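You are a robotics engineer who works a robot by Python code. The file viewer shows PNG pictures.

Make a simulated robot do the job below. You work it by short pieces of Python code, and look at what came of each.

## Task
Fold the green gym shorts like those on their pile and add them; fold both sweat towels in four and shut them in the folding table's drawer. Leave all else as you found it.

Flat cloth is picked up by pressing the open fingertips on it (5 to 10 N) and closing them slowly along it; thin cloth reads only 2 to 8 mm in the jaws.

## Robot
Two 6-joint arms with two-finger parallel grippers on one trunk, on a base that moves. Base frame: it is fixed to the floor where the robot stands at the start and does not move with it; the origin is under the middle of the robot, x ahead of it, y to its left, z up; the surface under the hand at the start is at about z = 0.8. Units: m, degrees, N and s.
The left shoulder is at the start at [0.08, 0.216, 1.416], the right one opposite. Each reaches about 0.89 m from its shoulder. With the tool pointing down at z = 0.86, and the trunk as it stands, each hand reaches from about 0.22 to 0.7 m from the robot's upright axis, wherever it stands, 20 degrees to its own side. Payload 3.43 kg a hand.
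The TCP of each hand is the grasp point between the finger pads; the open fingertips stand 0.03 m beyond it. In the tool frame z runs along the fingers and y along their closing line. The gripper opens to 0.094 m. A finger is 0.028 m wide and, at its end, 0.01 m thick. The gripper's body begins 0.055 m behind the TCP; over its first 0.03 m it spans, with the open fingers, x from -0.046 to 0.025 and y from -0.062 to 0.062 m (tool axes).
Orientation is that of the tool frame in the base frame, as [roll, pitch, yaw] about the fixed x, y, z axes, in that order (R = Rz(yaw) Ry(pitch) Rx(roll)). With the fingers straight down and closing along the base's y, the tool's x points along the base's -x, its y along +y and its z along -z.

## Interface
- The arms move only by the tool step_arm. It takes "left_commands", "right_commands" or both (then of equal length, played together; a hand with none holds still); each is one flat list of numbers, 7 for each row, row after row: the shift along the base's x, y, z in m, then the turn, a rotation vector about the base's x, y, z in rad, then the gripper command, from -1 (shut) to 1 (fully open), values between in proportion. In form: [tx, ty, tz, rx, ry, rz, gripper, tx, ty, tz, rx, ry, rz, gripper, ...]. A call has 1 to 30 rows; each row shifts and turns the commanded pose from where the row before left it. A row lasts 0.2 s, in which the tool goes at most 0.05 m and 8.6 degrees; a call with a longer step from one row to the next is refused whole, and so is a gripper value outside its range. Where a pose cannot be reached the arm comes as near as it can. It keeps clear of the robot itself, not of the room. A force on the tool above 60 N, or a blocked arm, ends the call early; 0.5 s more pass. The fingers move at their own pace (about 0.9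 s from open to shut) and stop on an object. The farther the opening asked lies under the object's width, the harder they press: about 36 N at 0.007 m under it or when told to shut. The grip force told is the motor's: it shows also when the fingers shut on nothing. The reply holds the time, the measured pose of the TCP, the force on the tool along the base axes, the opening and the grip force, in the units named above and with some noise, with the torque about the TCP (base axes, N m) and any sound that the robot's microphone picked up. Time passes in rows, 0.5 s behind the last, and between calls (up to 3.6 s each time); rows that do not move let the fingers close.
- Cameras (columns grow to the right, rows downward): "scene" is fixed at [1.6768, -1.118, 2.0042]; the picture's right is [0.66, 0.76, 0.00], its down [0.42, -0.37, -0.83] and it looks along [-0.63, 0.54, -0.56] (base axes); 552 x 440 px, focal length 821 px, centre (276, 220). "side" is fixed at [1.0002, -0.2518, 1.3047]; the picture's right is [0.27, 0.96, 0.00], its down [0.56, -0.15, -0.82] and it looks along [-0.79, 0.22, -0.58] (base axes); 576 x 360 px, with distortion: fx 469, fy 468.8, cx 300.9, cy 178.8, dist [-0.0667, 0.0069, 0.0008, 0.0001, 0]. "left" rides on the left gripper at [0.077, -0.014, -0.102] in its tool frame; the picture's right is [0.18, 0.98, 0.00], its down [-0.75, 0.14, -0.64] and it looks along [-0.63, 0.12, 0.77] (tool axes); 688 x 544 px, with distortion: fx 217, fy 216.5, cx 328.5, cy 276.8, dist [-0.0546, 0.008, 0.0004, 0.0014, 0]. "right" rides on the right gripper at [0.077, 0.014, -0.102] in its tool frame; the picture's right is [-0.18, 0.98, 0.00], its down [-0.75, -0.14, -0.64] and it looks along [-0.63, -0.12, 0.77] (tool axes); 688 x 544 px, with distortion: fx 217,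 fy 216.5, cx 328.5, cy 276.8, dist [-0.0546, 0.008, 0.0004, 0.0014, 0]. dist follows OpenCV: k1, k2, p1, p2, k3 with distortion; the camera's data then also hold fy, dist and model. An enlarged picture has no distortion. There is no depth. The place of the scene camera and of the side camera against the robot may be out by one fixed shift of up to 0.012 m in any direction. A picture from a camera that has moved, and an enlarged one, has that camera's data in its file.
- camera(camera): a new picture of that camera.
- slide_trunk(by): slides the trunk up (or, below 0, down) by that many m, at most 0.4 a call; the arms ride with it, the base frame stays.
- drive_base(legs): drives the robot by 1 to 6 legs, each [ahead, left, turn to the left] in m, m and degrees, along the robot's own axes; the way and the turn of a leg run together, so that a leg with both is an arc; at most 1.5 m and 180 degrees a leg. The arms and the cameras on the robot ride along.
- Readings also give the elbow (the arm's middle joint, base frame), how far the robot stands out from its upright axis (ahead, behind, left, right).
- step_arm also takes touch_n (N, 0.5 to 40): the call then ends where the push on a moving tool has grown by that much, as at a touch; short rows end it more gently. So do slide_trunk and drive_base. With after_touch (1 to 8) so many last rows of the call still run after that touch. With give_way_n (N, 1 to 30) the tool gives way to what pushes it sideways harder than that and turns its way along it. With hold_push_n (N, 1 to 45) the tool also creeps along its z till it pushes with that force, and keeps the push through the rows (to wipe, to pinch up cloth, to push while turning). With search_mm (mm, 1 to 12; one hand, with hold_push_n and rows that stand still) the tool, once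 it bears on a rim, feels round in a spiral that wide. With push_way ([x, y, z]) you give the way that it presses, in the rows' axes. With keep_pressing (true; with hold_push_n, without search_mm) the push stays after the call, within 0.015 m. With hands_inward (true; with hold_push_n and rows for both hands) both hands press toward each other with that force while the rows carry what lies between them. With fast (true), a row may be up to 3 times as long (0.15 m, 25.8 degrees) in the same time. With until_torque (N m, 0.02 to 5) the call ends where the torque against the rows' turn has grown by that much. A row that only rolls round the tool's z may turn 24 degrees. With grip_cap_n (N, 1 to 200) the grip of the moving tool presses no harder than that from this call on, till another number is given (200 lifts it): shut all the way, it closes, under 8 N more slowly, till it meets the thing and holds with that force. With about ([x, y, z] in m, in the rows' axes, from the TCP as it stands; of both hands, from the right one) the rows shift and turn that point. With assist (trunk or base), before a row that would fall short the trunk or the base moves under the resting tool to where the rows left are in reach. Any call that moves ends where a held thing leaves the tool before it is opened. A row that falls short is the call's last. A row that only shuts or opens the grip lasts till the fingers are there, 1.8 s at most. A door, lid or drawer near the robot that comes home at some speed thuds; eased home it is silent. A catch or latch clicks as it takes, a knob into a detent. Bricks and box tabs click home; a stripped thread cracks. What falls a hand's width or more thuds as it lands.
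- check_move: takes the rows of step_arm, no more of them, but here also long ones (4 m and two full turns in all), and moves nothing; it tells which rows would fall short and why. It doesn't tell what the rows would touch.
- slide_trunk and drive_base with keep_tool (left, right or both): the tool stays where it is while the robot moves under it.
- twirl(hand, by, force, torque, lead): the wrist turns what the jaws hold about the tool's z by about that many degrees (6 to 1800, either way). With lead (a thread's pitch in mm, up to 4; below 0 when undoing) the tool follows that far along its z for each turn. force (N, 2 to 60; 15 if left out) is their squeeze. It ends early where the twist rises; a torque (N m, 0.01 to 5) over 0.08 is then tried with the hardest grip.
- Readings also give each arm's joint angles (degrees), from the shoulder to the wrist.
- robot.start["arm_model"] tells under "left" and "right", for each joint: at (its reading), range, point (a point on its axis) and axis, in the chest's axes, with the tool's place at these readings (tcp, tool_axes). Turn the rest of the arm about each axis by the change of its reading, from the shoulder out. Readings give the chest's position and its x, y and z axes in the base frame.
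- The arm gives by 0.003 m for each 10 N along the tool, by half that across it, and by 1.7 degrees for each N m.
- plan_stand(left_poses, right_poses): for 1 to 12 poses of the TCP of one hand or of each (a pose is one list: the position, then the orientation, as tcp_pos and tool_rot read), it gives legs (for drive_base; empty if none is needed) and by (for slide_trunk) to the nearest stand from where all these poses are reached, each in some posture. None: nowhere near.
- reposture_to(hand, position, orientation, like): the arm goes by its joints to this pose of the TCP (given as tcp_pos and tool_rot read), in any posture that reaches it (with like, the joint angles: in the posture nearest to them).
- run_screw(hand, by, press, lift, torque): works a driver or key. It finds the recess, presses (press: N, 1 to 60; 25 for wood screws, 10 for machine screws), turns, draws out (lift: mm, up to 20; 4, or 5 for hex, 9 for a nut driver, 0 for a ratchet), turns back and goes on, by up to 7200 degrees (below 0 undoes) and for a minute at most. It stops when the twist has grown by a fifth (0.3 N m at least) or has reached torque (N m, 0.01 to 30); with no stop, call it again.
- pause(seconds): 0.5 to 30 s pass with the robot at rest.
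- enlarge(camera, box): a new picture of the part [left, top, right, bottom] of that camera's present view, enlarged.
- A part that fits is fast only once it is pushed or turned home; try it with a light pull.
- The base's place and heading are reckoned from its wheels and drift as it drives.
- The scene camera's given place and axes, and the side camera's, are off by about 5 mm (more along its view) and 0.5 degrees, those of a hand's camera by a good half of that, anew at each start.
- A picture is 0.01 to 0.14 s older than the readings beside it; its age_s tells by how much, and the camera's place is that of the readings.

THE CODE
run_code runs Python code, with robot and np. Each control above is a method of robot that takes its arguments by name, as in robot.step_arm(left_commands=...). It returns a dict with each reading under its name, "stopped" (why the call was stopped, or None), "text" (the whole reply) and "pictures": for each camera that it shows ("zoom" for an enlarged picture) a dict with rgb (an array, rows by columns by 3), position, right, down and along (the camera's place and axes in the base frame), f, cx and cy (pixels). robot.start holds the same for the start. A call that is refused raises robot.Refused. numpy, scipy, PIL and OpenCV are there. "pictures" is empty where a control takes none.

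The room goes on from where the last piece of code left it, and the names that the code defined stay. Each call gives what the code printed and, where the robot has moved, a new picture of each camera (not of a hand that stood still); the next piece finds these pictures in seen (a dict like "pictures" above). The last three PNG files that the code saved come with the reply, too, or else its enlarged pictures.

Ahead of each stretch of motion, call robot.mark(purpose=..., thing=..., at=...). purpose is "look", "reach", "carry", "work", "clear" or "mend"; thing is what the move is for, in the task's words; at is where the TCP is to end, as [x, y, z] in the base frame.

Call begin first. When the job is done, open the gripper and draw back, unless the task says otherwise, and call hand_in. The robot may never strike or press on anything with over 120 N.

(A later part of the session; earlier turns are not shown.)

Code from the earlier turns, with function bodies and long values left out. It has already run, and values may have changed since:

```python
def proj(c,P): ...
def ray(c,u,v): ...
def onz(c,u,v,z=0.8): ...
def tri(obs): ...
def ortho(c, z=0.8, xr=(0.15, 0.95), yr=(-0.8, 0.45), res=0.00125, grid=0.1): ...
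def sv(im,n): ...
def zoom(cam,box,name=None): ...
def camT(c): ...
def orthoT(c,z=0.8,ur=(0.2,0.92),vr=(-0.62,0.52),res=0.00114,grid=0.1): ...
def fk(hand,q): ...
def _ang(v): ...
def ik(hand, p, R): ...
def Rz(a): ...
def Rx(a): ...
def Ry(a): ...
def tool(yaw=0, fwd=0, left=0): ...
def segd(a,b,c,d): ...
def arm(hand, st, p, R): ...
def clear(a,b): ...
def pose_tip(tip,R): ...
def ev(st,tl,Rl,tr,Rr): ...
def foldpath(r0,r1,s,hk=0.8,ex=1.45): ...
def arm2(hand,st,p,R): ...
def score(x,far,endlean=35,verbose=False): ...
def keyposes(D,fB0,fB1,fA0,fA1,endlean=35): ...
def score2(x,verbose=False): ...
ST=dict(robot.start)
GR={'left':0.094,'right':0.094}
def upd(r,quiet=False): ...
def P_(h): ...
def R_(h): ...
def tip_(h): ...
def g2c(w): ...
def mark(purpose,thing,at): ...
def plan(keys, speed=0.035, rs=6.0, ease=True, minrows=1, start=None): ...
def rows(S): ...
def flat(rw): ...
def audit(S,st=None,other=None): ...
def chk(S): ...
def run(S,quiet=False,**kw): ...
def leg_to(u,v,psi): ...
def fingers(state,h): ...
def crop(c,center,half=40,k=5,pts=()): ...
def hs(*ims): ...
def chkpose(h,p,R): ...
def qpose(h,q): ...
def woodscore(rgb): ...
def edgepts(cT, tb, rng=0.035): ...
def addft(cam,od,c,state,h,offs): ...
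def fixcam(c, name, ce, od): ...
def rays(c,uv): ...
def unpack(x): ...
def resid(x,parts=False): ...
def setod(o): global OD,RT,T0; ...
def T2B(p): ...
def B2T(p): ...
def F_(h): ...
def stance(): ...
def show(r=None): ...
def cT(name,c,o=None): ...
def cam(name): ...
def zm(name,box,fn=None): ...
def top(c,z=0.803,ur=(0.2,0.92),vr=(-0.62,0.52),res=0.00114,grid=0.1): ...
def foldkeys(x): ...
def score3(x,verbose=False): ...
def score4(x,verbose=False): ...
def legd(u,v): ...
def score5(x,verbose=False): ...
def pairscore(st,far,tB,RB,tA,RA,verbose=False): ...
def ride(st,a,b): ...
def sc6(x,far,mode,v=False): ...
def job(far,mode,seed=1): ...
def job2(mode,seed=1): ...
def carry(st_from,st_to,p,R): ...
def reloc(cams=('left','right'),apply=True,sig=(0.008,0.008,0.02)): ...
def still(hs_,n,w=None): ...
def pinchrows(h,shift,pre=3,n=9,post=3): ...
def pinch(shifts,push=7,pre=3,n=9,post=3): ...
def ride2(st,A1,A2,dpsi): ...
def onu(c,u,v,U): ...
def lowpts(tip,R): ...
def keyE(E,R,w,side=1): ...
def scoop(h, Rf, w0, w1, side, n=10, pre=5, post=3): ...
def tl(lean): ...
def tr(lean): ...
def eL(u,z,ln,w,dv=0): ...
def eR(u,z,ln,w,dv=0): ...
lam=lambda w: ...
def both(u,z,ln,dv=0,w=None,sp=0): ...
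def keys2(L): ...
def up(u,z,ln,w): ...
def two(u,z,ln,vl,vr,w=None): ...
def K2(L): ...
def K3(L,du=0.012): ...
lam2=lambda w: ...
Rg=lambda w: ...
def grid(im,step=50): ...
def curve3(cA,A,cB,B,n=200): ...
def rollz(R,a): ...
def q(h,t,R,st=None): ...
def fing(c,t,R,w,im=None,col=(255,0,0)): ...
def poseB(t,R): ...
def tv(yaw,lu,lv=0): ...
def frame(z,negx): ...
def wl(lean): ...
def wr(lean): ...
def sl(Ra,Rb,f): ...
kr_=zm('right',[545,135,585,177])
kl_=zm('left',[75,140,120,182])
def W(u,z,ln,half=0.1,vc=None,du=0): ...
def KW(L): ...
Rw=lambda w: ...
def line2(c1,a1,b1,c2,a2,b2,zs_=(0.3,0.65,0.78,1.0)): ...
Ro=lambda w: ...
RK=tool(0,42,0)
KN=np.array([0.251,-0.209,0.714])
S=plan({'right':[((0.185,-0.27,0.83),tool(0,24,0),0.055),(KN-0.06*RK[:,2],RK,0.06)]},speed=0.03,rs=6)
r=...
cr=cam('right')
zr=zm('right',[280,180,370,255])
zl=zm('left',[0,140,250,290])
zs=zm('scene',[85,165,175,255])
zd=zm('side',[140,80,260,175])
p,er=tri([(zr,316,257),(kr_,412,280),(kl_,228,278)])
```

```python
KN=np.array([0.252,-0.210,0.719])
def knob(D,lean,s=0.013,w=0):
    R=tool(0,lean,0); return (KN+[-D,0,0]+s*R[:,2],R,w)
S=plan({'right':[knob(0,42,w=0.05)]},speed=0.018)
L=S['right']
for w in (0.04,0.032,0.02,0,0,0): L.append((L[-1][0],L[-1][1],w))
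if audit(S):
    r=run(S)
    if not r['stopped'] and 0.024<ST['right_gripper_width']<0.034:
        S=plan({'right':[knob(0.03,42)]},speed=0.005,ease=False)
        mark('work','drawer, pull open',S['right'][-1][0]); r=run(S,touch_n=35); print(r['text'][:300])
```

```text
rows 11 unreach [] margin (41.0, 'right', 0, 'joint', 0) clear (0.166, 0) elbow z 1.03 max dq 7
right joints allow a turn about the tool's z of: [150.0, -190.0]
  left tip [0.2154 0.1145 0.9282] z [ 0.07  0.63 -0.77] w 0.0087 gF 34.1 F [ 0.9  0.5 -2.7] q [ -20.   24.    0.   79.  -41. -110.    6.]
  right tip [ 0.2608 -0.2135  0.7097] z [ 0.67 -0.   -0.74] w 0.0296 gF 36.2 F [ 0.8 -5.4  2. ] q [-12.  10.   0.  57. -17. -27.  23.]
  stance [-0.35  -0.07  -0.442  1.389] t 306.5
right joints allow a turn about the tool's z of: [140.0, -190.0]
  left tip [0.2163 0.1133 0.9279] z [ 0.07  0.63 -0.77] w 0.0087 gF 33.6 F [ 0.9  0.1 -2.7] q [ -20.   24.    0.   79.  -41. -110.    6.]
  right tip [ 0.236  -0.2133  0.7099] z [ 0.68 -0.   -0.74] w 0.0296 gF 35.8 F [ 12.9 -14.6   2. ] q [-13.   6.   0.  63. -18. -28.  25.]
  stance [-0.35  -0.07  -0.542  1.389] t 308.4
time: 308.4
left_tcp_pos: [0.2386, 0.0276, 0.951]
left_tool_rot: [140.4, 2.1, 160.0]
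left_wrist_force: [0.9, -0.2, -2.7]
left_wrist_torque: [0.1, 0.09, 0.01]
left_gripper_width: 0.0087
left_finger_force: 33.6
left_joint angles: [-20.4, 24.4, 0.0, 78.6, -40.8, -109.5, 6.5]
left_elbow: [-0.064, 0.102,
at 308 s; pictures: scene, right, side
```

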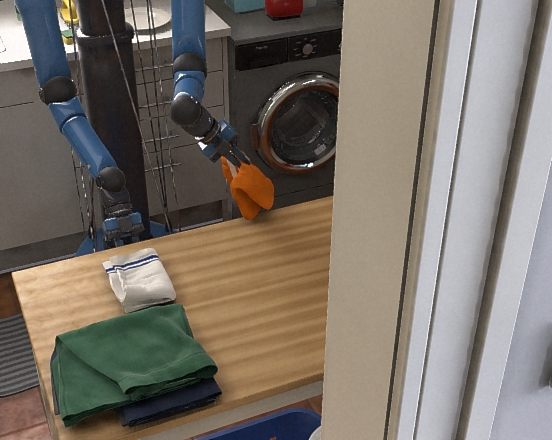

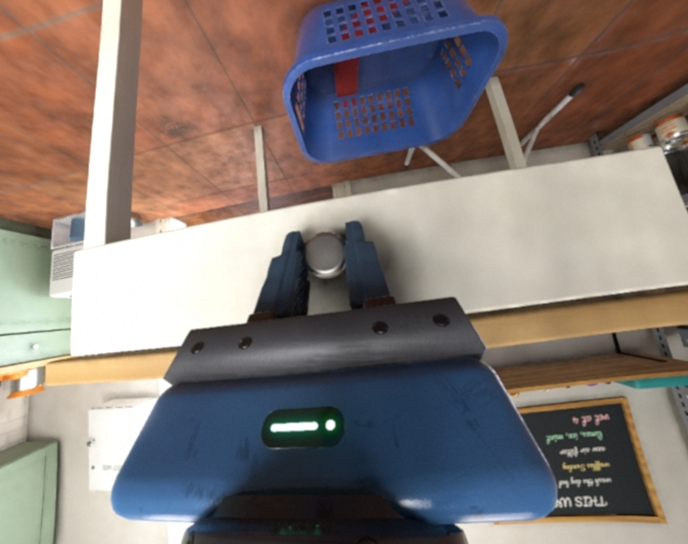

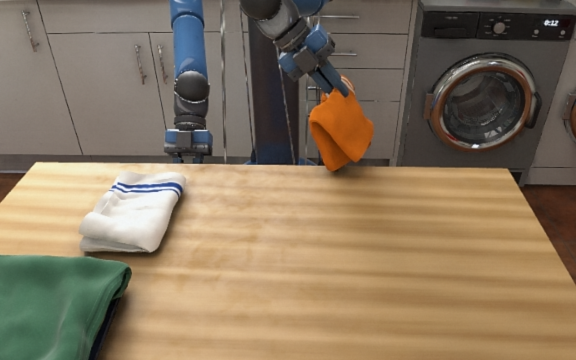

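```python
KN=np.array([0.252,-0.2133,0.719])
t,R,_=knob(0.03,42)
S=plan({'right':[knob(0.07,40),knob(0.21,28)]},speed=0.02,rs=4,start={'right':(t+[0,0.0055,0],R,0)})
if audit(S):
    mark('work','drawer, pull open',S['right'][-1][0]); r=run(S)
```

```text
rows 10 unreach [] margin (35.2, 'right', 10, 'joint', 0) clear (0.186, 0) elbow z 1.03 max dq 4
right joints allow a turn about the tool's z of: [140.0, -190.0]
  left tip [0.2163 0.1153 0.9275] z [ 0.07  0.63 -0.77] w 0.0087 gF 33.4 F [ 1.3 -0.8 -2.8] q [ -20.   24.    0.   79.  -41. -110.    6.]
  right tip [ 0.0537 -0.2119  0.7088] z [ 0.48  0.   -0.87] w 0.0296 gF 36.0 F [11.3 -1.2  0.2] q [-20. -18.   0.  93. -12. -48.  25.]
  stance [-0.35  -0.07  -0.442  1.389] t 310.8
at 311 s; pictures: scene, right, side
```

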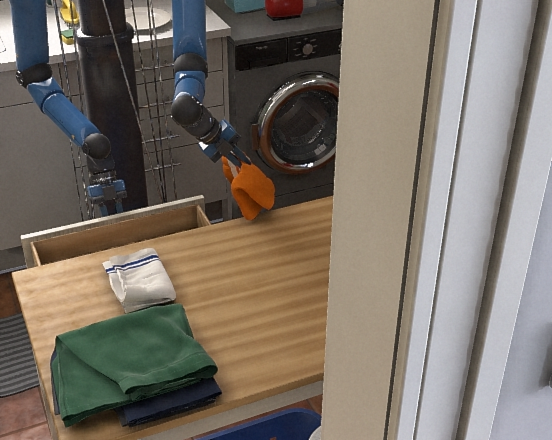

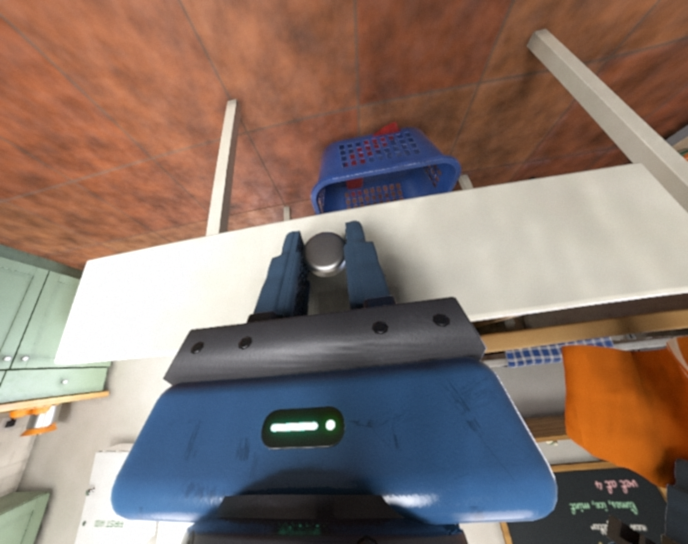

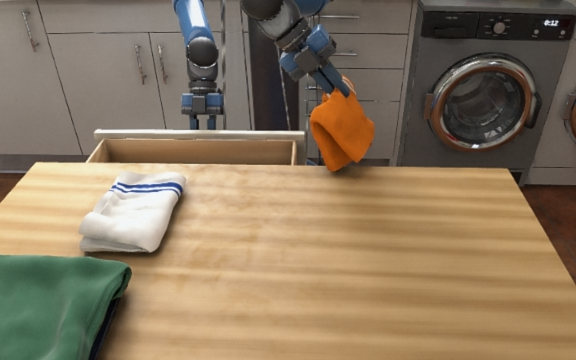

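```python
t,R,_=knob(0.21,28)
S=plan({'right':[knob(0.305,22)]},speed=0.006,rs=4,ease=False,start={'right':(t,R,0)})
if audit(S):
    r=run(S,touch_n=14)
    cl=cam('left'); sv(cl['rgb'],'a.png')
```

```text
rows 16 unreach [] margin (26.3, 'right', 16, 'joint', 0) clear (0.21, 0) elbow z 1.03 max dq 1
right joints allow a turn about the tool's z of: [130.0, -200.0]
  left tip [0.2161 0.1151 0.9276] z [ 0.07  0.63 -0.77] w 0.0087 gF 33.1 F [ 1.9 -0.3 -2.2] q [ -20.   24.    0.   79.  -41. -110.    6.]
  right tip [-0.0429 -0.2113  0.7085] z [ 0.39  0.   -0.92] w 0.0296 gF 35.9 F [12.3 -0.6  3.9] q [-29. -28.   0. 101. -13. -53.  35.]
  stance [-0.35  -0.07  -0.442  1.389] t 315.5
at 316 s; pictures: scene, right, side, a.png
```

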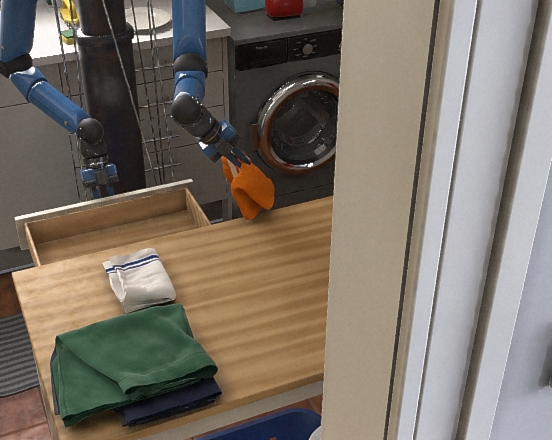

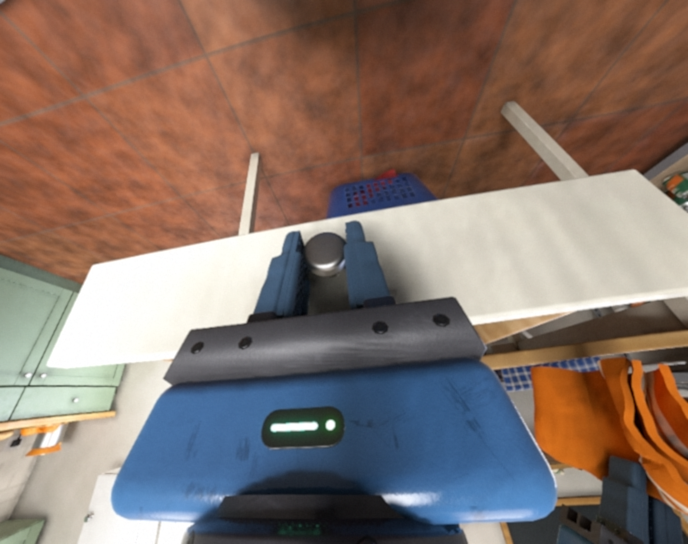

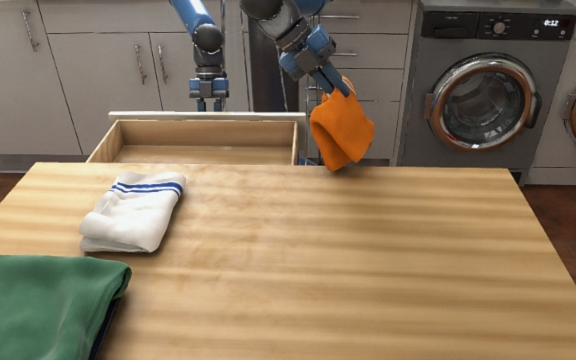

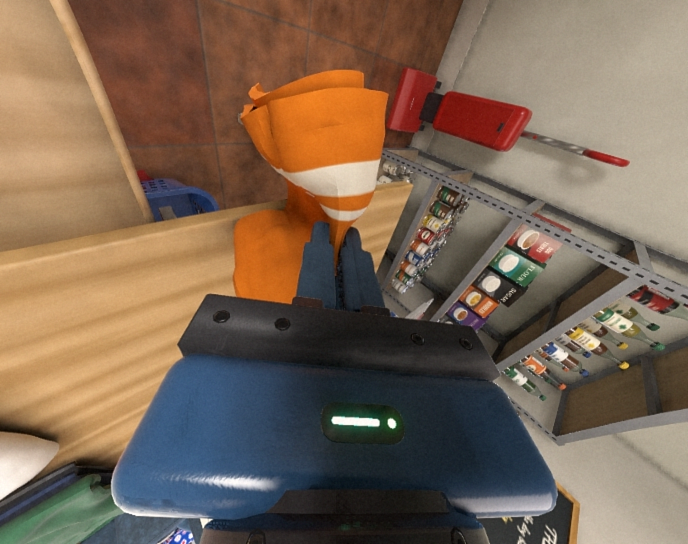

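```python
zs=zm('scene',[5,150,285,280]); zd=zm('side',[70,60,390,190]); sv(grid(zs['rgb']),'a.png'); sv(grid(zd['rgb']),'b.png')
zs2=zm('scene',[205,140,295,230]); zd2=zm('side',[280,60,400,180]); zr2=zm('right',[500,330,688,530]); sv(hs(grid(zs2['rgb']),grid(zd2['rgb']),grid(zr2['rgb'])),'c.png')
```

```text
at 316 s; pictures: a.png, b.png, c.png
```

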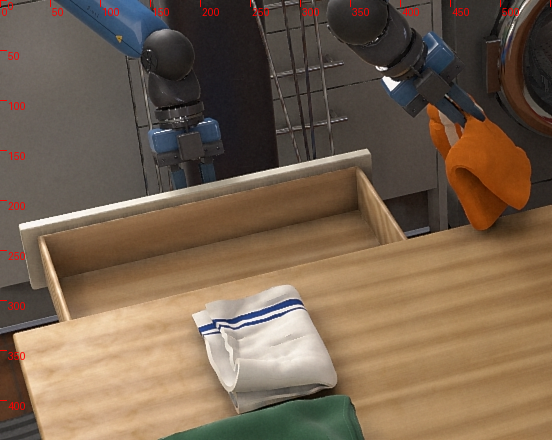

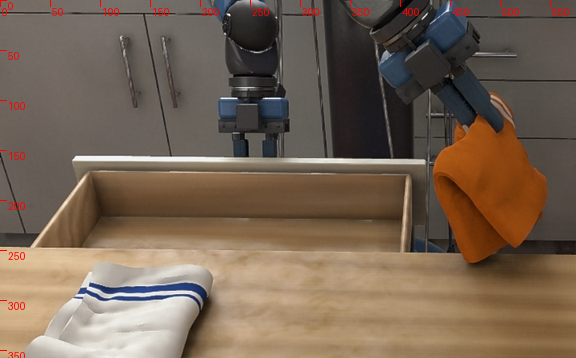

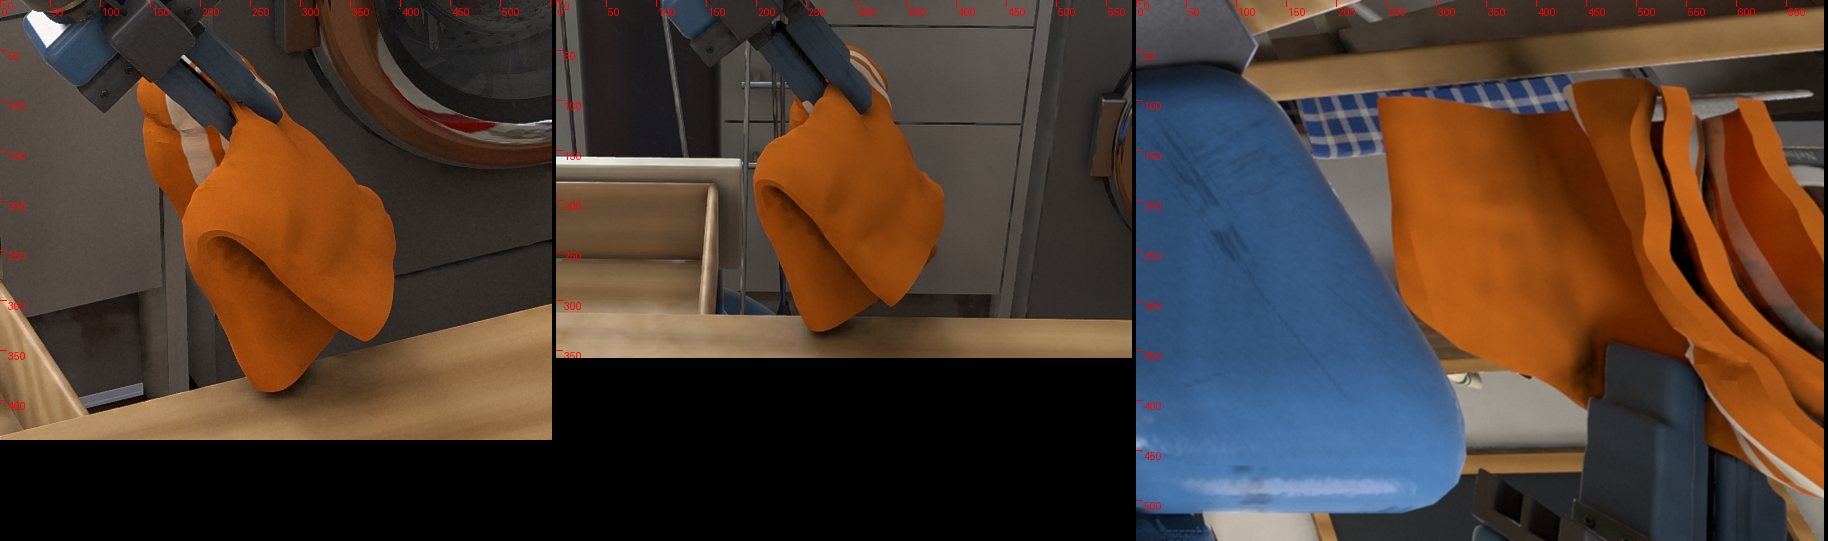

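```python
for nm,a,b in [('top inner left',(356,168),(404,176)),('floor left',(358,209),(402,220)),('top inner right',(45,236),(93,171)),('floor right',(57,278),(101,216)),('panel TL',(371,153),(425,163)),('panel TR',(22,230),(74,161))]:
    print(nm,tri([(zs,*a),(zd,*b)]))
for nm,a,b in [('low corner',(272,391),(265,331)),('top layer corner',(367,341),(335,306)),('nose far',(203,238),(205,185))]:
    print(nm,tri([(zs2,*a),(zd2,*b)]))
cl=cam('left'); print('wall from left cam',onz(cl,63,0,0.757),onz(cl,146,218,0.757),onz(cl,73,0,0.757),onz(cl,152,218,0.757))
for a in [(0,0),(60,200),(100,100)]: print(onz(cl,*a,0.68))
```

```text
top inner left (array([0.01233487, 0.01190953, 0.76191285]), [0.0010334703829940513, 0.0010334703829942495])
floor left (array([0.02004389, 0.00869526, 0.69567105]), [0.0015816156322665412, 0.001581615632266738])
top inner right (array([ 0.00086535, -0.42963277,  0.75685617]), [0.00014889334479637015, 0.00014889334479632234])
floor right (array([ 0.01787098, -0.42614509,  0.69469312]), [0.001401735123954717, 0.0014017351239545347])
panel TL (array([-0.00203326,  0.04049978,  0.77370191]), [0.0001339221038637374, 0.00013392210386351295])
panel TR (array([-0.00749418, -0.45696888,  0.76842168]), [0.00023717309584617052, 0.00023717309584624956])
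low corner (array([0.2797272 , 0.09822367, 0.79884793]), [0.00040116058855183776, 0.00040116058855194043])
top layer corner (array([0.31385744, 0.13874131, 0.84130686]), [0.0006297047081812008, 0.0006297047081812375])
nose far (array([0.28969718, 0.05719627, 0.91161403]), [0.0007079065887236106, 0.0007079065887234926])
wall from left cam [0.11541747 0.02047037 0.757     ] [0.26229421 0.01470934 0.757     ] [0.11416644 0.02511835 0.757     ] [0.26349947 0.01974887 0.757     ]
[ 0.1217137  -0.01396133  0.68      ]
[ 0.26361196 -0.05571749  0.68      ]
[0.17317661 0.01508583 0.68      ]
at 316 s; pictures: none, as the robot has not moved
```

```python
P=[((0.135,0.11,0.85),tool(0,4,40)),((0.13,0.0,0.80),tool(0,2,42)),((0.13,-0.08,0.77),tool(0,0,42)),((0.13,-0.15,0.695),tool(0,0,38)),((0.43,-0.19,0.81),tool(0,3,-15)),((0.43,-0.205,0.81),tool(0,3,-35)),((0.38,-0.28,0.95),tool(0,5,-38)),((0.135,-0.50,0.85),tool(0,0,-40)),((0.13,-0.27,0.695),tool(0,0,-35))]
for u0 in (-0.225,-0.245):
  for v0 in (-0.2,-0.25):
    for h in (1.389,1.35,1.32):
        print(u0,v0,h,[(lambda x:x and (x[1],int(x[0][3])))(q('left',t,R,(u0,v0,0,h))) for t,R in P])
```

```text
-0.225 -0.2 1.389 [(16.0, 111), (7.4, 93), (5.7, 76), (6.6, 45), (23.1, 25), None, (28.3, 75), (2.5, 76), (26.3, 73)]
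-0.225 -0.2 1.35 [(10.6, 117), (1.9, 101), (-0.6, 85), (6.6, 60), (37.0, 43), (35.8, 38), (23.1, 80), (2.5, 83), (26.3, 83)]
-0.225 -0.2 1.32 [(6.5, 122), (-2.2, 106), (-5.1, 91), (6.6, 68), (30.7, 51), (36.1, 48), (19.3, 83), (2.5, 87), (26.3, 90)]
-0.225 -0.25 1.389 [(23.0, 111), (12.6, 97), (8.3, 82), (11.6, 56), (32.9, 35), None, (24.2, 78), (6.7, 85), (34.9, 76)]
-0.225 -0.25 1.35 [(17.6, 118), (7.3, 104), (2.4, 91), (11.6, 69), (33.5, 48), (38.1, 41), (19.2, 83), (6.7, 91), (34.9, 86)]
-0.225 -0.25 1.32 [(13.3, 123), (3.2, 110), (-2.0, 97), (7.3, 76), (27.5, 55), (32.3, 50), (15.4, 86), (6.7, 96), (34.9, 93)]
-0.245 -0.2 1.389 [(16.2, 108), (8.6, 90), (7.3, 73), (8.6, 39), None, None, (29.9, 69), (4.5, 72), (27.9, 70)]
-0.245 -0.2 1.35 [(10.9, 114), (3.1, 98), (0.9, 82), (8.6, 56), (26.2, 28), None, (24.7, 74), (4.5, 80), (27.9, 80)]
-0.245 -0.2 1.32 [(6.8, 119), (-1.0, 103), (-3.6, 88), (8.4, 65), (35.3, 40), (34.1, 36), (21.0, 78), (4.5, 84), (27.9, 87)]
-0.245 -0.25 1.389 [(22.7, 109), (13.5, 94), (9.7, 79), (13.6, 52), None, None, (25.8, 73), (8.7, 82), (36.1, 73)]
-0.245 -0.25 1.35 [(17.3, 115), (8.2, 102), (3.7, 88), (13.6, 65), (34.8, 37), (23.1, 25), (20.7, 78), (8.7, 88), (36.1, 83)]
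-0.245 -0.25 1.32 [(13.1, 120), (4.1, 107), (-0.7, 94), (8.8, 73), (31.5, 46), (36.1, 40), (17.0, 81), (8.7, 93), (36.1, 90)]
at 316 s; pictures: none, as the robot has not moved
```

```python
R=R_('right'); t=tip_('right')
S0={'right':[(P_('right'),R,0.03)]+[(P_('right')+[0.001,0,0],R,w) for w in (0.045,0.055,0.055)],'left':[(P_('left'),R_('left'),0)]*4}
kr=[(t-0.05*R[:,2]+[-0.005,0,0],R,0.055),((-0.095,-0.32,0.85),tool(-8,18,0),0.055),((-0.14,-0.47,0.90),tool(-20,14,0),0.055)]
kl=[((0.195,0.117,0.93),tool(-1,3,40),0),((0.15,0.115,0.91),tool(0,3,40),0),((0.135,0.11,0.86),tool(0,3,40),0)]
S1=plan({'right':kr,'left':kl},speed=0.028,start={'right':(t+[0.001,0,0],R,0.055),'left':(tip_('left'),R_('left'),0)})
S={h:S0[h]+S1[h][1:] for h in S0}
if audit(S):
    mark('clear','drawer knob',S['right'][-1][0]); r=run(S)
```

```text
rows 17 unreach [] margin (1.7, 'left', 9, 'joint', 4) clear (0.192, 16) elbow z 1.04 max dq 14
right hand out of reach, approached as far as the arm can: row 11 (row 11: the arm would meet the robot's body; short by 0.013 m and 1.0 degrees) | left joints allow a turn about the tool's z of: [180.0, -160.0] | right joints allow a turn about the tool's z of: [170.0, -160.0]
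  left tip [0.1479 0.1147 0.9085] z [ 0.05  0.64 -0.77] w 0.0087 gF 33.9 F [ 3.3 -1.1 -2.6] q [ -24.   14.    0.   90.  -41. -113.    9.]
  right tip [-0.1009 -0.3199  0.8475] z [ 0.29 -0.04 -0.96] w 0.0546 gF 0.0 F [1.7 0.6 0.3] q [ 13. -42.   0. 134.   2. -76.  -6.]
  stance [-0.35  -0.07  -0.442  1.389] t 318.6
at 319 s; pictures: scene, right, left, side
```

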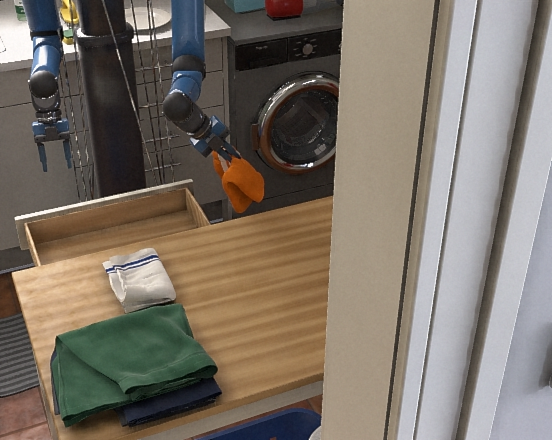

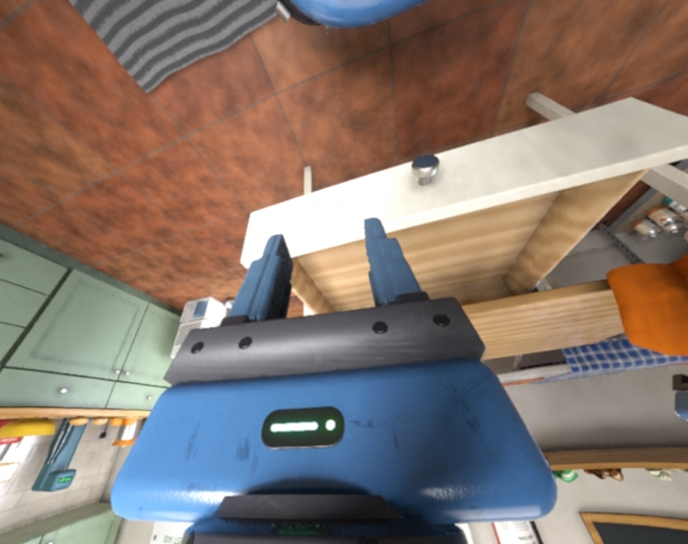

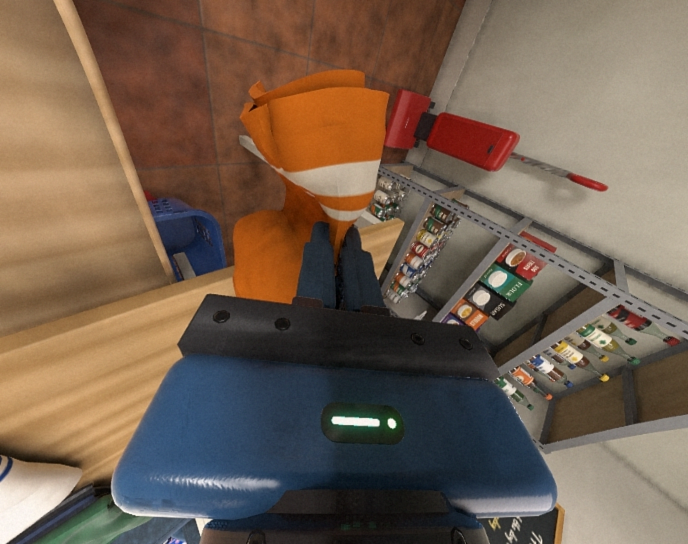

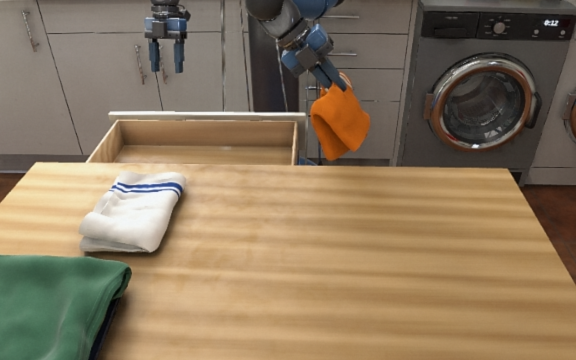

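```python
GR['right']=0.055; GR['left']=0
S=plan({'right':[((-0.07,-0.49,0.89),tool(-20,12,0),0.055)],'left':[((0.135,0.11,0.86),tool(0,3,40),0)]},speed=0.028)
ok=audit(S); txt=robot.check_move(**{h+'_commands':flat(rows(S[h])) for h in S})['text']; print(txt)
if ok and 'every row' in txt:
    r=run(S,quiet=True); print(r['stopped'])
    mark('carry','orange sweat towel',P_('left'))
    r=robot.drive_base(legs=[leg_to(-0.24,-0.25,0)],keep_tool='left'); upd(r,True); print(r['stopped'])
    if not r['stopped']:
        r=robot.slide_trunk(by=-0.042); upd(r,True)
    show(r); reloc(apply=False)
```

```text
rows 8 unreach [] margin (1.8, 'left', 0, 'joint', 4) clear (0.237, 6) elbow z 1.03 max dq 8
right hand would fall short: row 1, 2, 3, 4, 5, 6, 7, 8 (row 1: the arm would meet the robot's body; short by 0.013 m and 1.0 degrees; the last pose is in reach with the trunk moved by -0.05 m; with assist the robot looks for a place from which the rows are in reach)
at 319 s; pictures: scene, side
```

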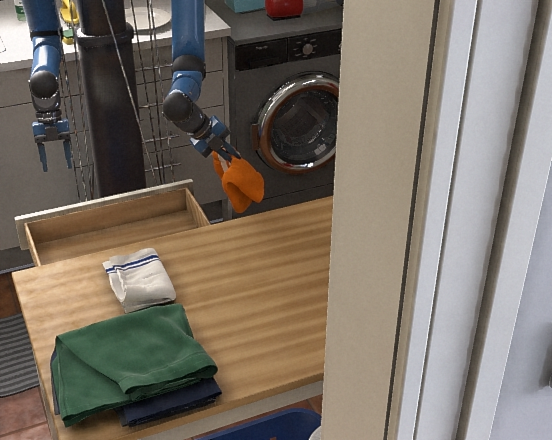

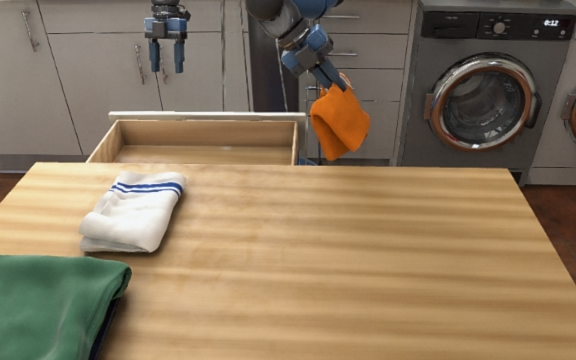

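```python
S=plan({'right':[((-0.05,-0.345,0.865),tool(-8,12,0),0.055),((-0.015,-0.50,0.89),tool(-20,8,0),0.055)],'left':[((0.142,0.113,0.893),tool(0,3,40),0),((0.135,0.11,0.86),tool(0,3,40),0)]},speed=0.028)
ok=audit(S); txt=robot.check_move(**{h+'_commands':flat(rows(S[h])) for h in S})['text']; print(txt)
if ok and 'every row' in txt:
    mark('clear','drawer knob',S['right'][-1][0])
    r=run(S,quiet=True); print(r['stopped'])
    mark('carry','orange sweat towel',P_('left'))
    r=robot.drive_base(legs=[leg_to(-0.24,-0.25,0)],keep_tool='left'); upd(r,True); print(r['stopped'])
    if not r['stopped']:
        r=robot.slide_trunk(by=-0.042); upd(r,True)
    show(r); reloc(apply=False)
```

```text
rows 9 unreach [] margin (1.8, 'left', 0, 'joint', 4) clear (0.245, 2) elbow z 1.03 max dq 7
every row is in reach
None
None
  left tip [0.1387 0.1104 0.8179] z [ 0.06  0.64 -0.76] w 0.0087 gF 33.9 F [ 2.4 -1.  -2.5] q [ -1. -12.   0. 111. -40. -95.  -4.]
  right tip [ 0.1011 -0.6765  0.8479] z [ 0.13 -0.05 -0.99] w 0.0546 gF 0.1 F [-0.4 -0.7  1.3] q [  42.   -6.    0.  120.    3. -107.  -21.]
  stance [-0.238 -0.252 -0.242  1.347] t 327.8
reloc {'left': {'n': 0, 'f': 0, 'l': 10, 'r': 0}, 'right': {'n': 0, 'f': 0, 'l': 0, 'r': 0}} med res 0.19 shift [ 0.     -0.0003 -0.2139  0.    ]
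at 328 s; pictures: scene, right, left, side
```

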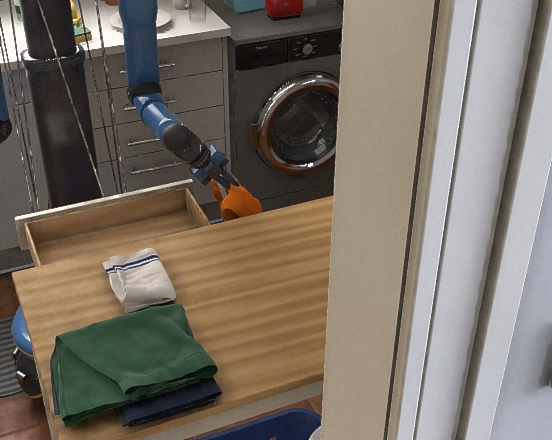

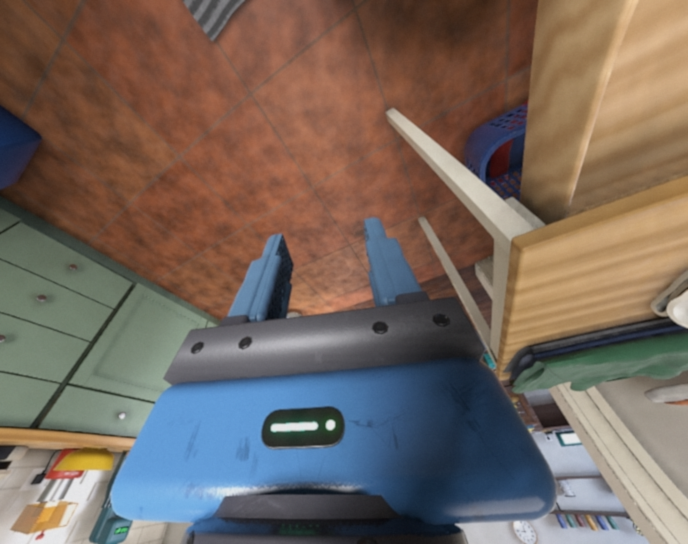

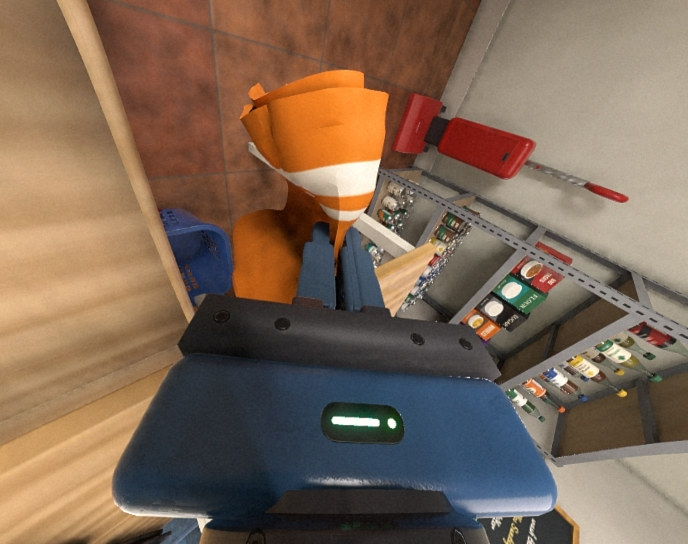

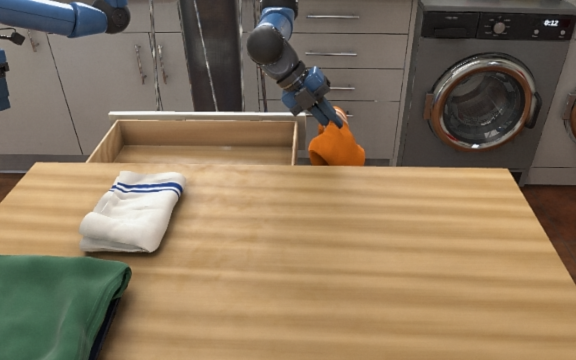

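```python
cr=cam('right'); cl=cam('left'); zr=zm('right',[480,200,580,280]); sv(grid(zr['rgb']),'a.png')
print(proj(zr,[0.26,-0.507,0.7985]))
zs=zm('scene',[170,130,280,225]); zd=zm('side',[260,60,400,175]); sv(hs(fing(zs,tip_('left'),R_('left'),0.009),fing(zd,tip_('left'),R_('left'),0.009)),'c.png')
print('wall',onz(cl,58,0,0.759),onz(cl,180,325,0.759),onz(cl,72,0,0.759),onz(cl,192,315,0.759))
```

```text
[308.1164619  344.55833887]
wall [0.04649844 0.01417622 0.759     ] [0.23460826 0.0065205  0.759     ] [0.04542386 0.01778713 0.759     ] [0.22768177 0.01818387 0.759     ]
at 328 s; pictures: a.png, c.png
```

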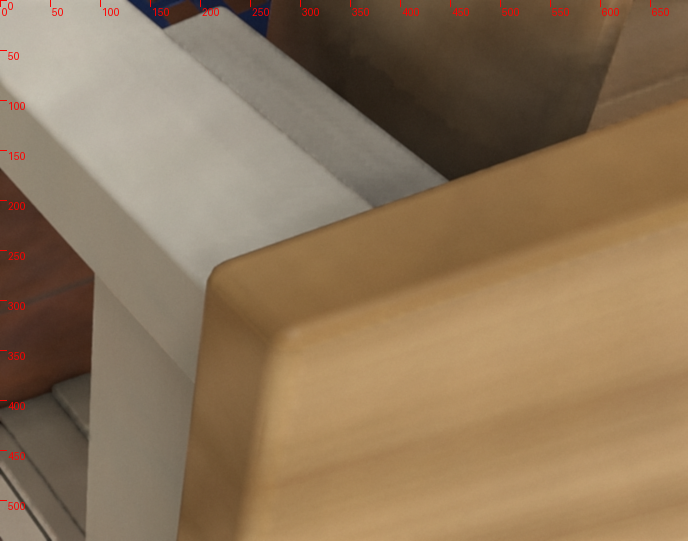

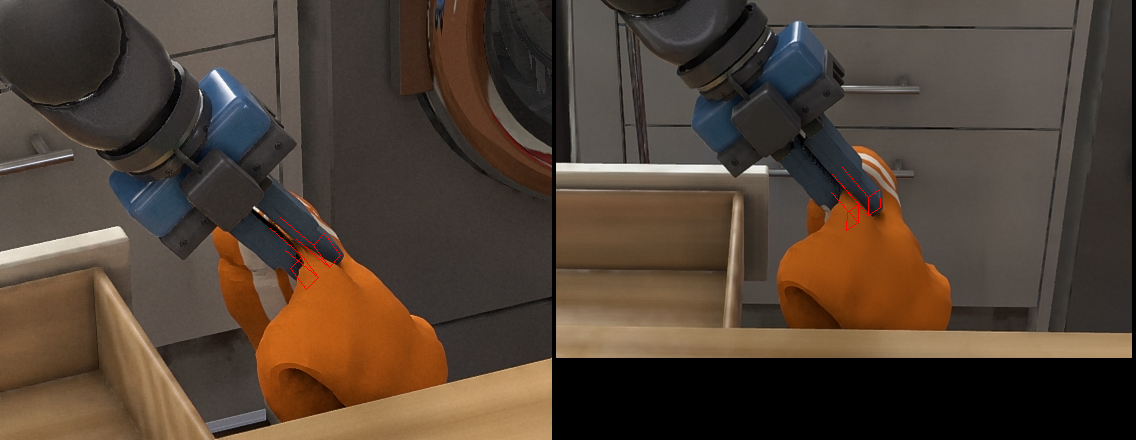

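```python
S=plan({'left':[((0.134,0.04,0.816),tool(0,1,42),0),((0.133,-0.02,0.80),tool(0,0,42),0),((0.133,-0.058,0.782),tool(0,0,41),0)]},speed=0.016)
if audit(S):
    mark('carry','orange sweat towel into the drawer',S['left'][-1][0]); r=run(S)
    zs=zm('scene',[120,140,250,245]); zd=zm('side',[190,70,340,175]); zl=zm('left',[170,20,520,300]); sv(hs(zl['rgb'],zs['rgb'],zd['rgb']),'a.png')
```

```text
rows 12 unreach [] margin (3.3, 'left', 12, 'joint', 4) clear (0.258, 12) elbow z 0.98 max dq 3
left joints allow a turn about the tool's z of: [190.0, -140.0]
  left tip [ 0.1323 -0.0581  0.7817] z [ 0.    0.66 -0.75] w 0.0087 gF 33.8 F [ 1.4 -0.6 -0.3] q [ -32.   -2.    0.   95.  -37. -112.   24.]
  right tip [ 0.101  -0.6764  0.8474] z [ 0.14 -0.05 -0.99] w 0.0546 gF 0.1 F [-0.3 -0.9  1.4] q [  42.   -6.    0.  120.    3. -107.  -21.]
  stance [-0.238 -0.252 -0.242  1.347] t 331.1
at 331 s; pictures: scene, left, side, a.png
```

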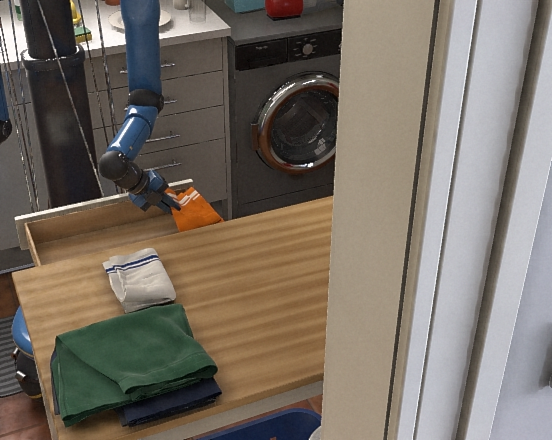

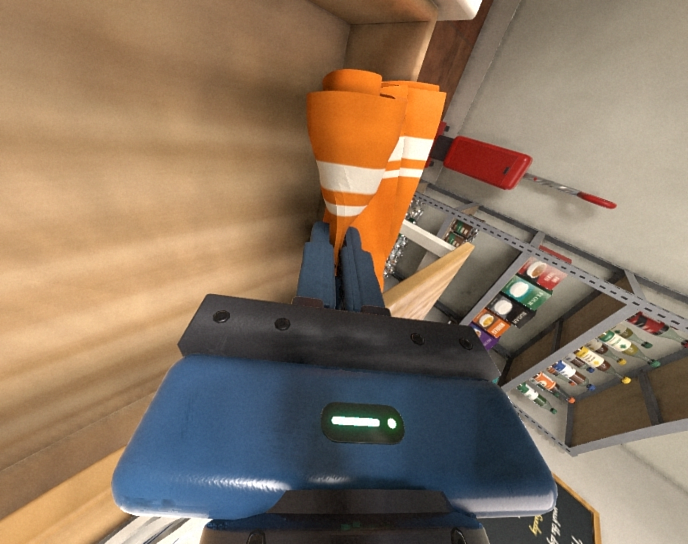

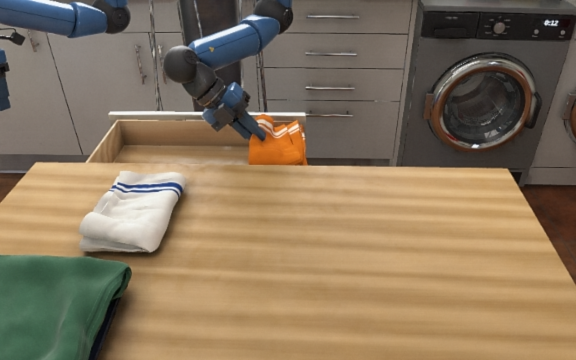

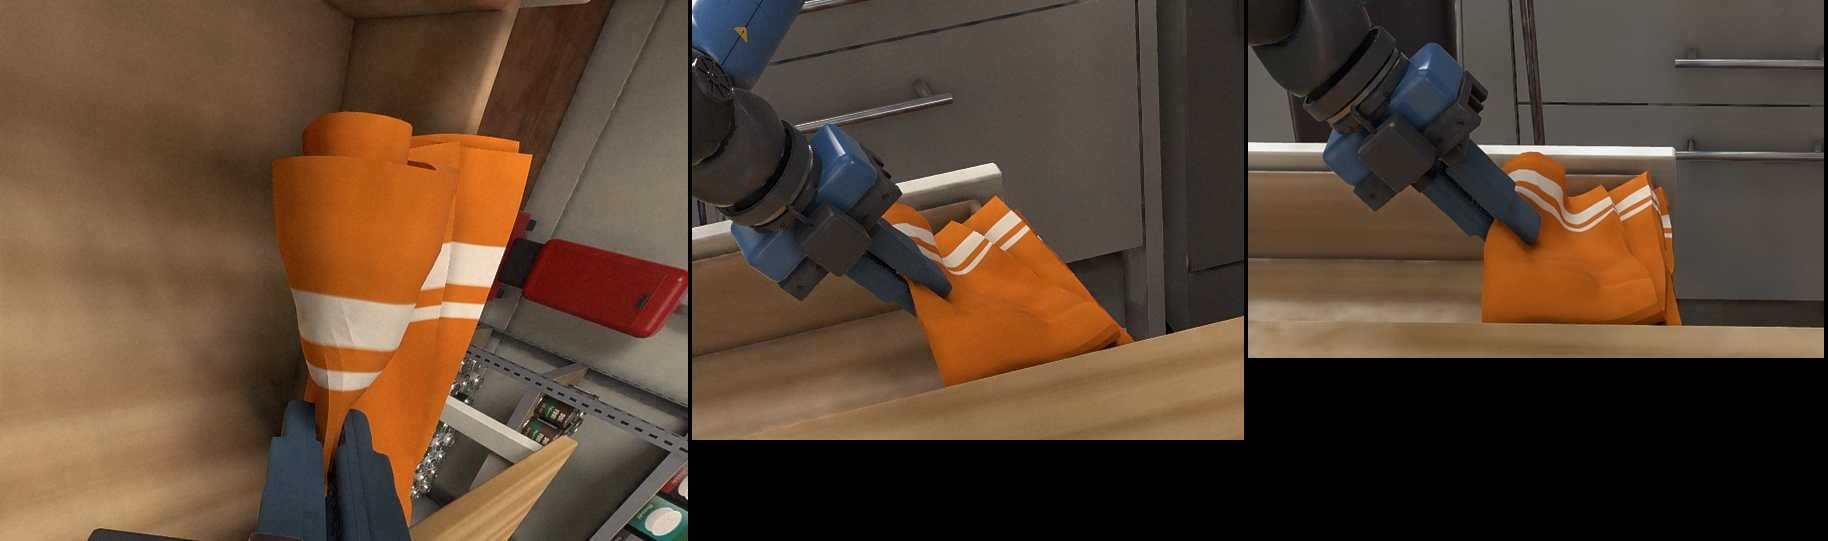

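```python
d1=ray(zl,353,21); p1=zl['position']
for z in (0.675,0.68,0.685,0.69,0.695): print(z,onz(zl,353,21,z).round(4),onz(zl,318,300,z).round(4),onz(zd,40,259,z).round(4),onz(zs,20,352,z).round(4))
print(onz(zl,500,10,0.759))
```

```text
0.675 [-0.0025  0.024   0.675 ] [0.1126 0.0331 0.675 ] [-0.0101 -0.2575  0.675 ] [-0.0118 -0.1701  0.675 ]
0.68 [-0.0011  0.0194  0.68  ] [0.1111 0.0282 0.68  ] [-0.002 -0.255  0.68 ] [-0.0045 -0.1716  0.68  ]
0.685 [0.0003 0.0148 0.685 ] [0.1096 0.0234 0.685 ] [ 0.0062 -0.2526  0.685 ] [ 0.0027 -0.1731  0.685 ]
0.69 [0.0017 0.0102 0.69  ] [0.1081 0.0186 0.69  ] [ 0.0144 -0.2501  0.69  ] [ 0.01   -0.1746  0.69  ]
0.695 [0.0031 0.0056 0.695 ] [0.1066 0.0137 0.695 ] [ 0.0225 -0.2477  0.695 ] [ 0.0173 -0.1761  0.695 ]
[0.00185818 0.00864908 0.759     ]
at 331 s; pictures: none, as the robot has not moved
```

```python
S=plan({'left':[((0.133,-0.067,0.745),tool(0,0,41),0),((0.133,-0.082,0.712),tool(0,0,41),0),((0.133,-0.105,0.702),tool(0,0,40),0),((0.133,-0.127,0.699),tool(0,0,38),0)]},speed=0.012)
if audit(S):
    r=run(S)
    zs=zm('scene',[90,150,230,255]); zl=zm('left',[200,20,550,300]); zr=zm('right',[520,0,688,200]); sv(hs(zl['rgb'],zs['rgb'],zr['rgb']),'a.png')
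```

```text
rows 11 unreach [] margin (3.3, 'left', 0, 'joint', 4) clear (0.229, 11) elbow z 0.98 max dq 3
left joints allow a turn about the tool's z of: [210.0, -130.0]
  left tip [ 0.1334 -0.1265  0.6995] z [-0.    0.62 -0.78] w 0.0087 gF 33.7 F [-0.9  1.4 -0.5] q [ -39.    6.    0.   71.  -29. -102.   40.]
  right tip [ 0.101  -0.6764  0.8473] z [ 0.14 -0.05 -0.99] w 0.0546 gF 0.1 F [-0.3 -0.7  1.4] q [  42.   -6.    0.  120.    3. -107.  -21.]
  stance [-0.238 -0.252 -0.242  1.347] t 333.6
at 334 s; pictures: scene, left, side, a.png
```

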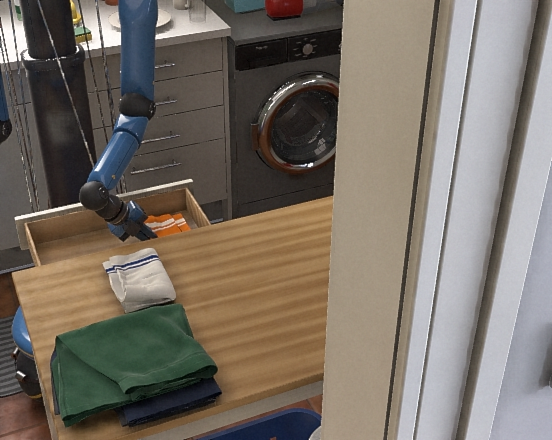

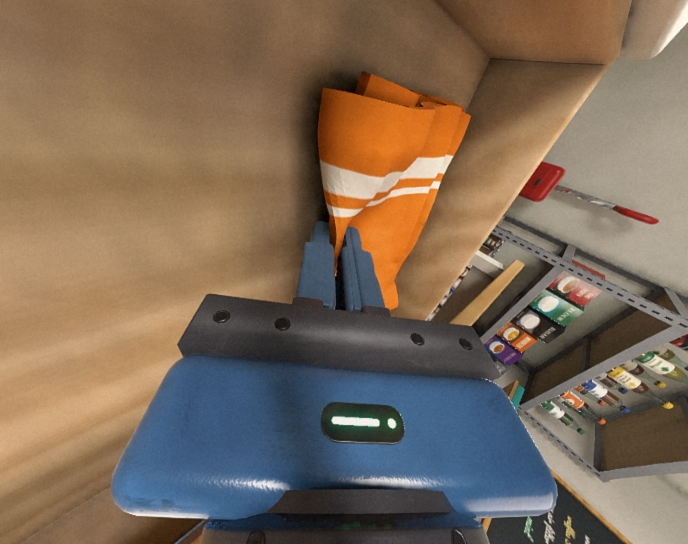

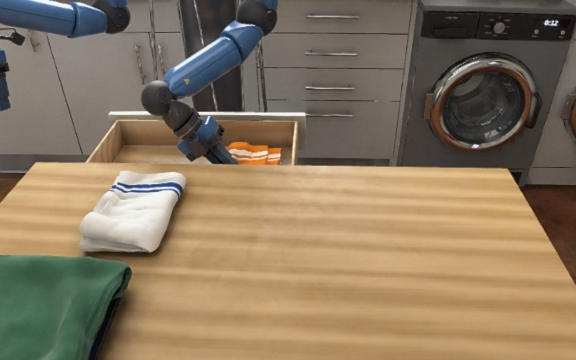

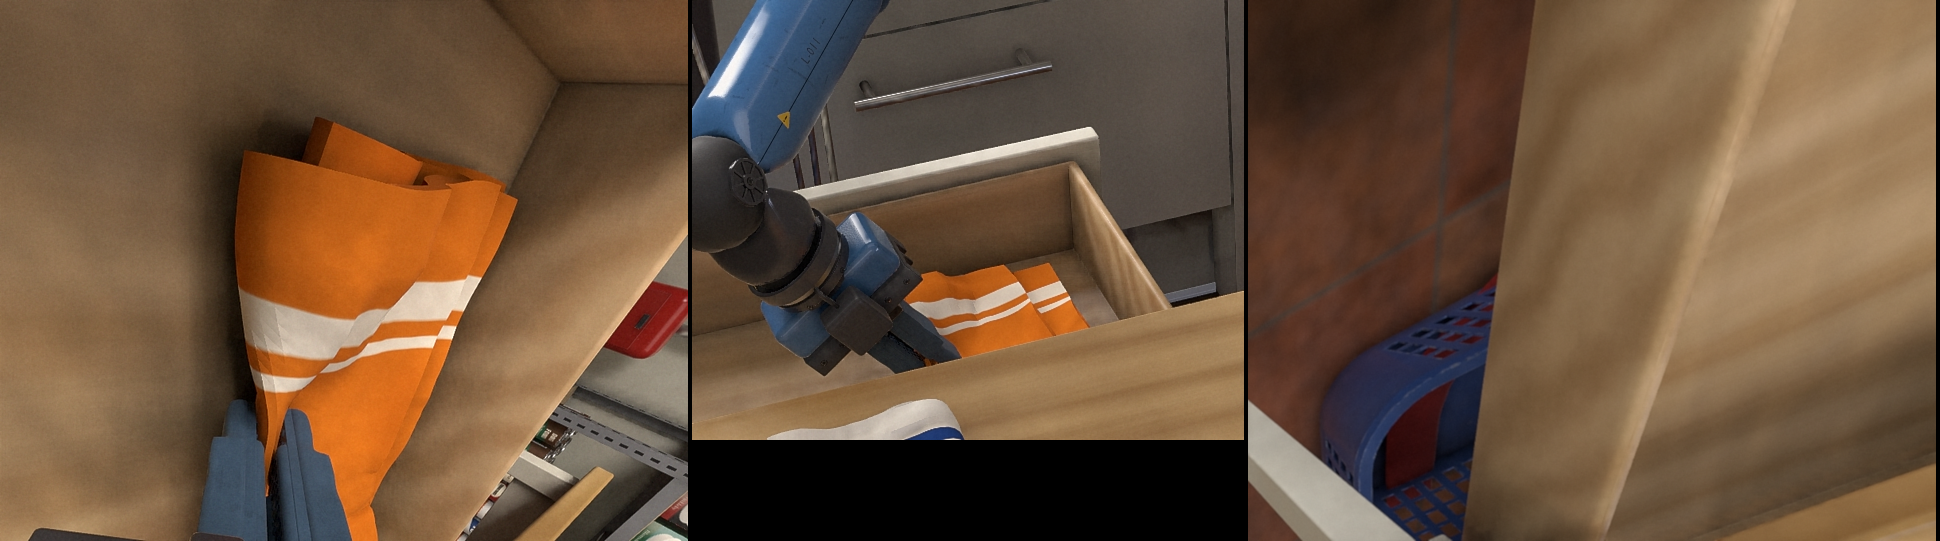

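```python
E=tip_('left')+0.0045*R_('left')[:,1]; print(E)
ks=[keyE(E+[0,0,0.001],tool(0,0,32),0.024,1),keyE(E+[0,0,0.003],tool(0,0,20),0.046,1),keyE(E+[0,0,0.006],tool(0,0,15),0.056,1)]
S1=plan({'left':ks},speed=0.014,rs=4,ease=False,start={'left':(tip_('left'),R_('left'),0.012)})
k2=[keyE(E+[0,-0.002,0.045],tool(0,2,12),0.056,1),((0.165,-0.16,0.85),tool(0,10,2),0.054)]
S2=plan({'left':k2},speed=0.025,start={'left':ks[-1]})
S={'left':S1['left'][:1]+S1['left']+S2['left'][1:]}
if audit(S):
    mark('clear','orange sweat towel',S['left'][-1][0]); r=run(S)
    cl=cam('left'); sv(top(cl,0.705,(-0.04,0.30),(-0.30,0.08),0.0006,0.05),'a.png')
```

```text
[ 0.13335299 -0.12293055  0.70224571]
rows 15 unreach [] margin (8.8, 'left', 15, 'joint', 4) clear (0.23, 1) elbow z 0.98 max dq 6
left joints allow a turn about the tool's z of: [190.0, -150.0]
  left tip [ 0.1649 -0.1606  0.85  ] z [ 0.18  0.02 -0.98] w 0.0534 gF 0.2 F [-0.4 -0.7 -3.1] q [ -25.   -5.    0.  120.   -6. -106.   23.]
  right tip [ 0.1009 -0.6766  0.8481] z [ 0.14 -0.05 -0.99] w 0.0546 gF 0.1 F [ 0.3 -1.   0.2] q [  42.   -6.    0.  120.    3. -107.  -21.]
  stance [-0.238 -0.252 -0.242  1.347] t 337.2
at 337 s; pictures: scene, left, side, a.png
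```

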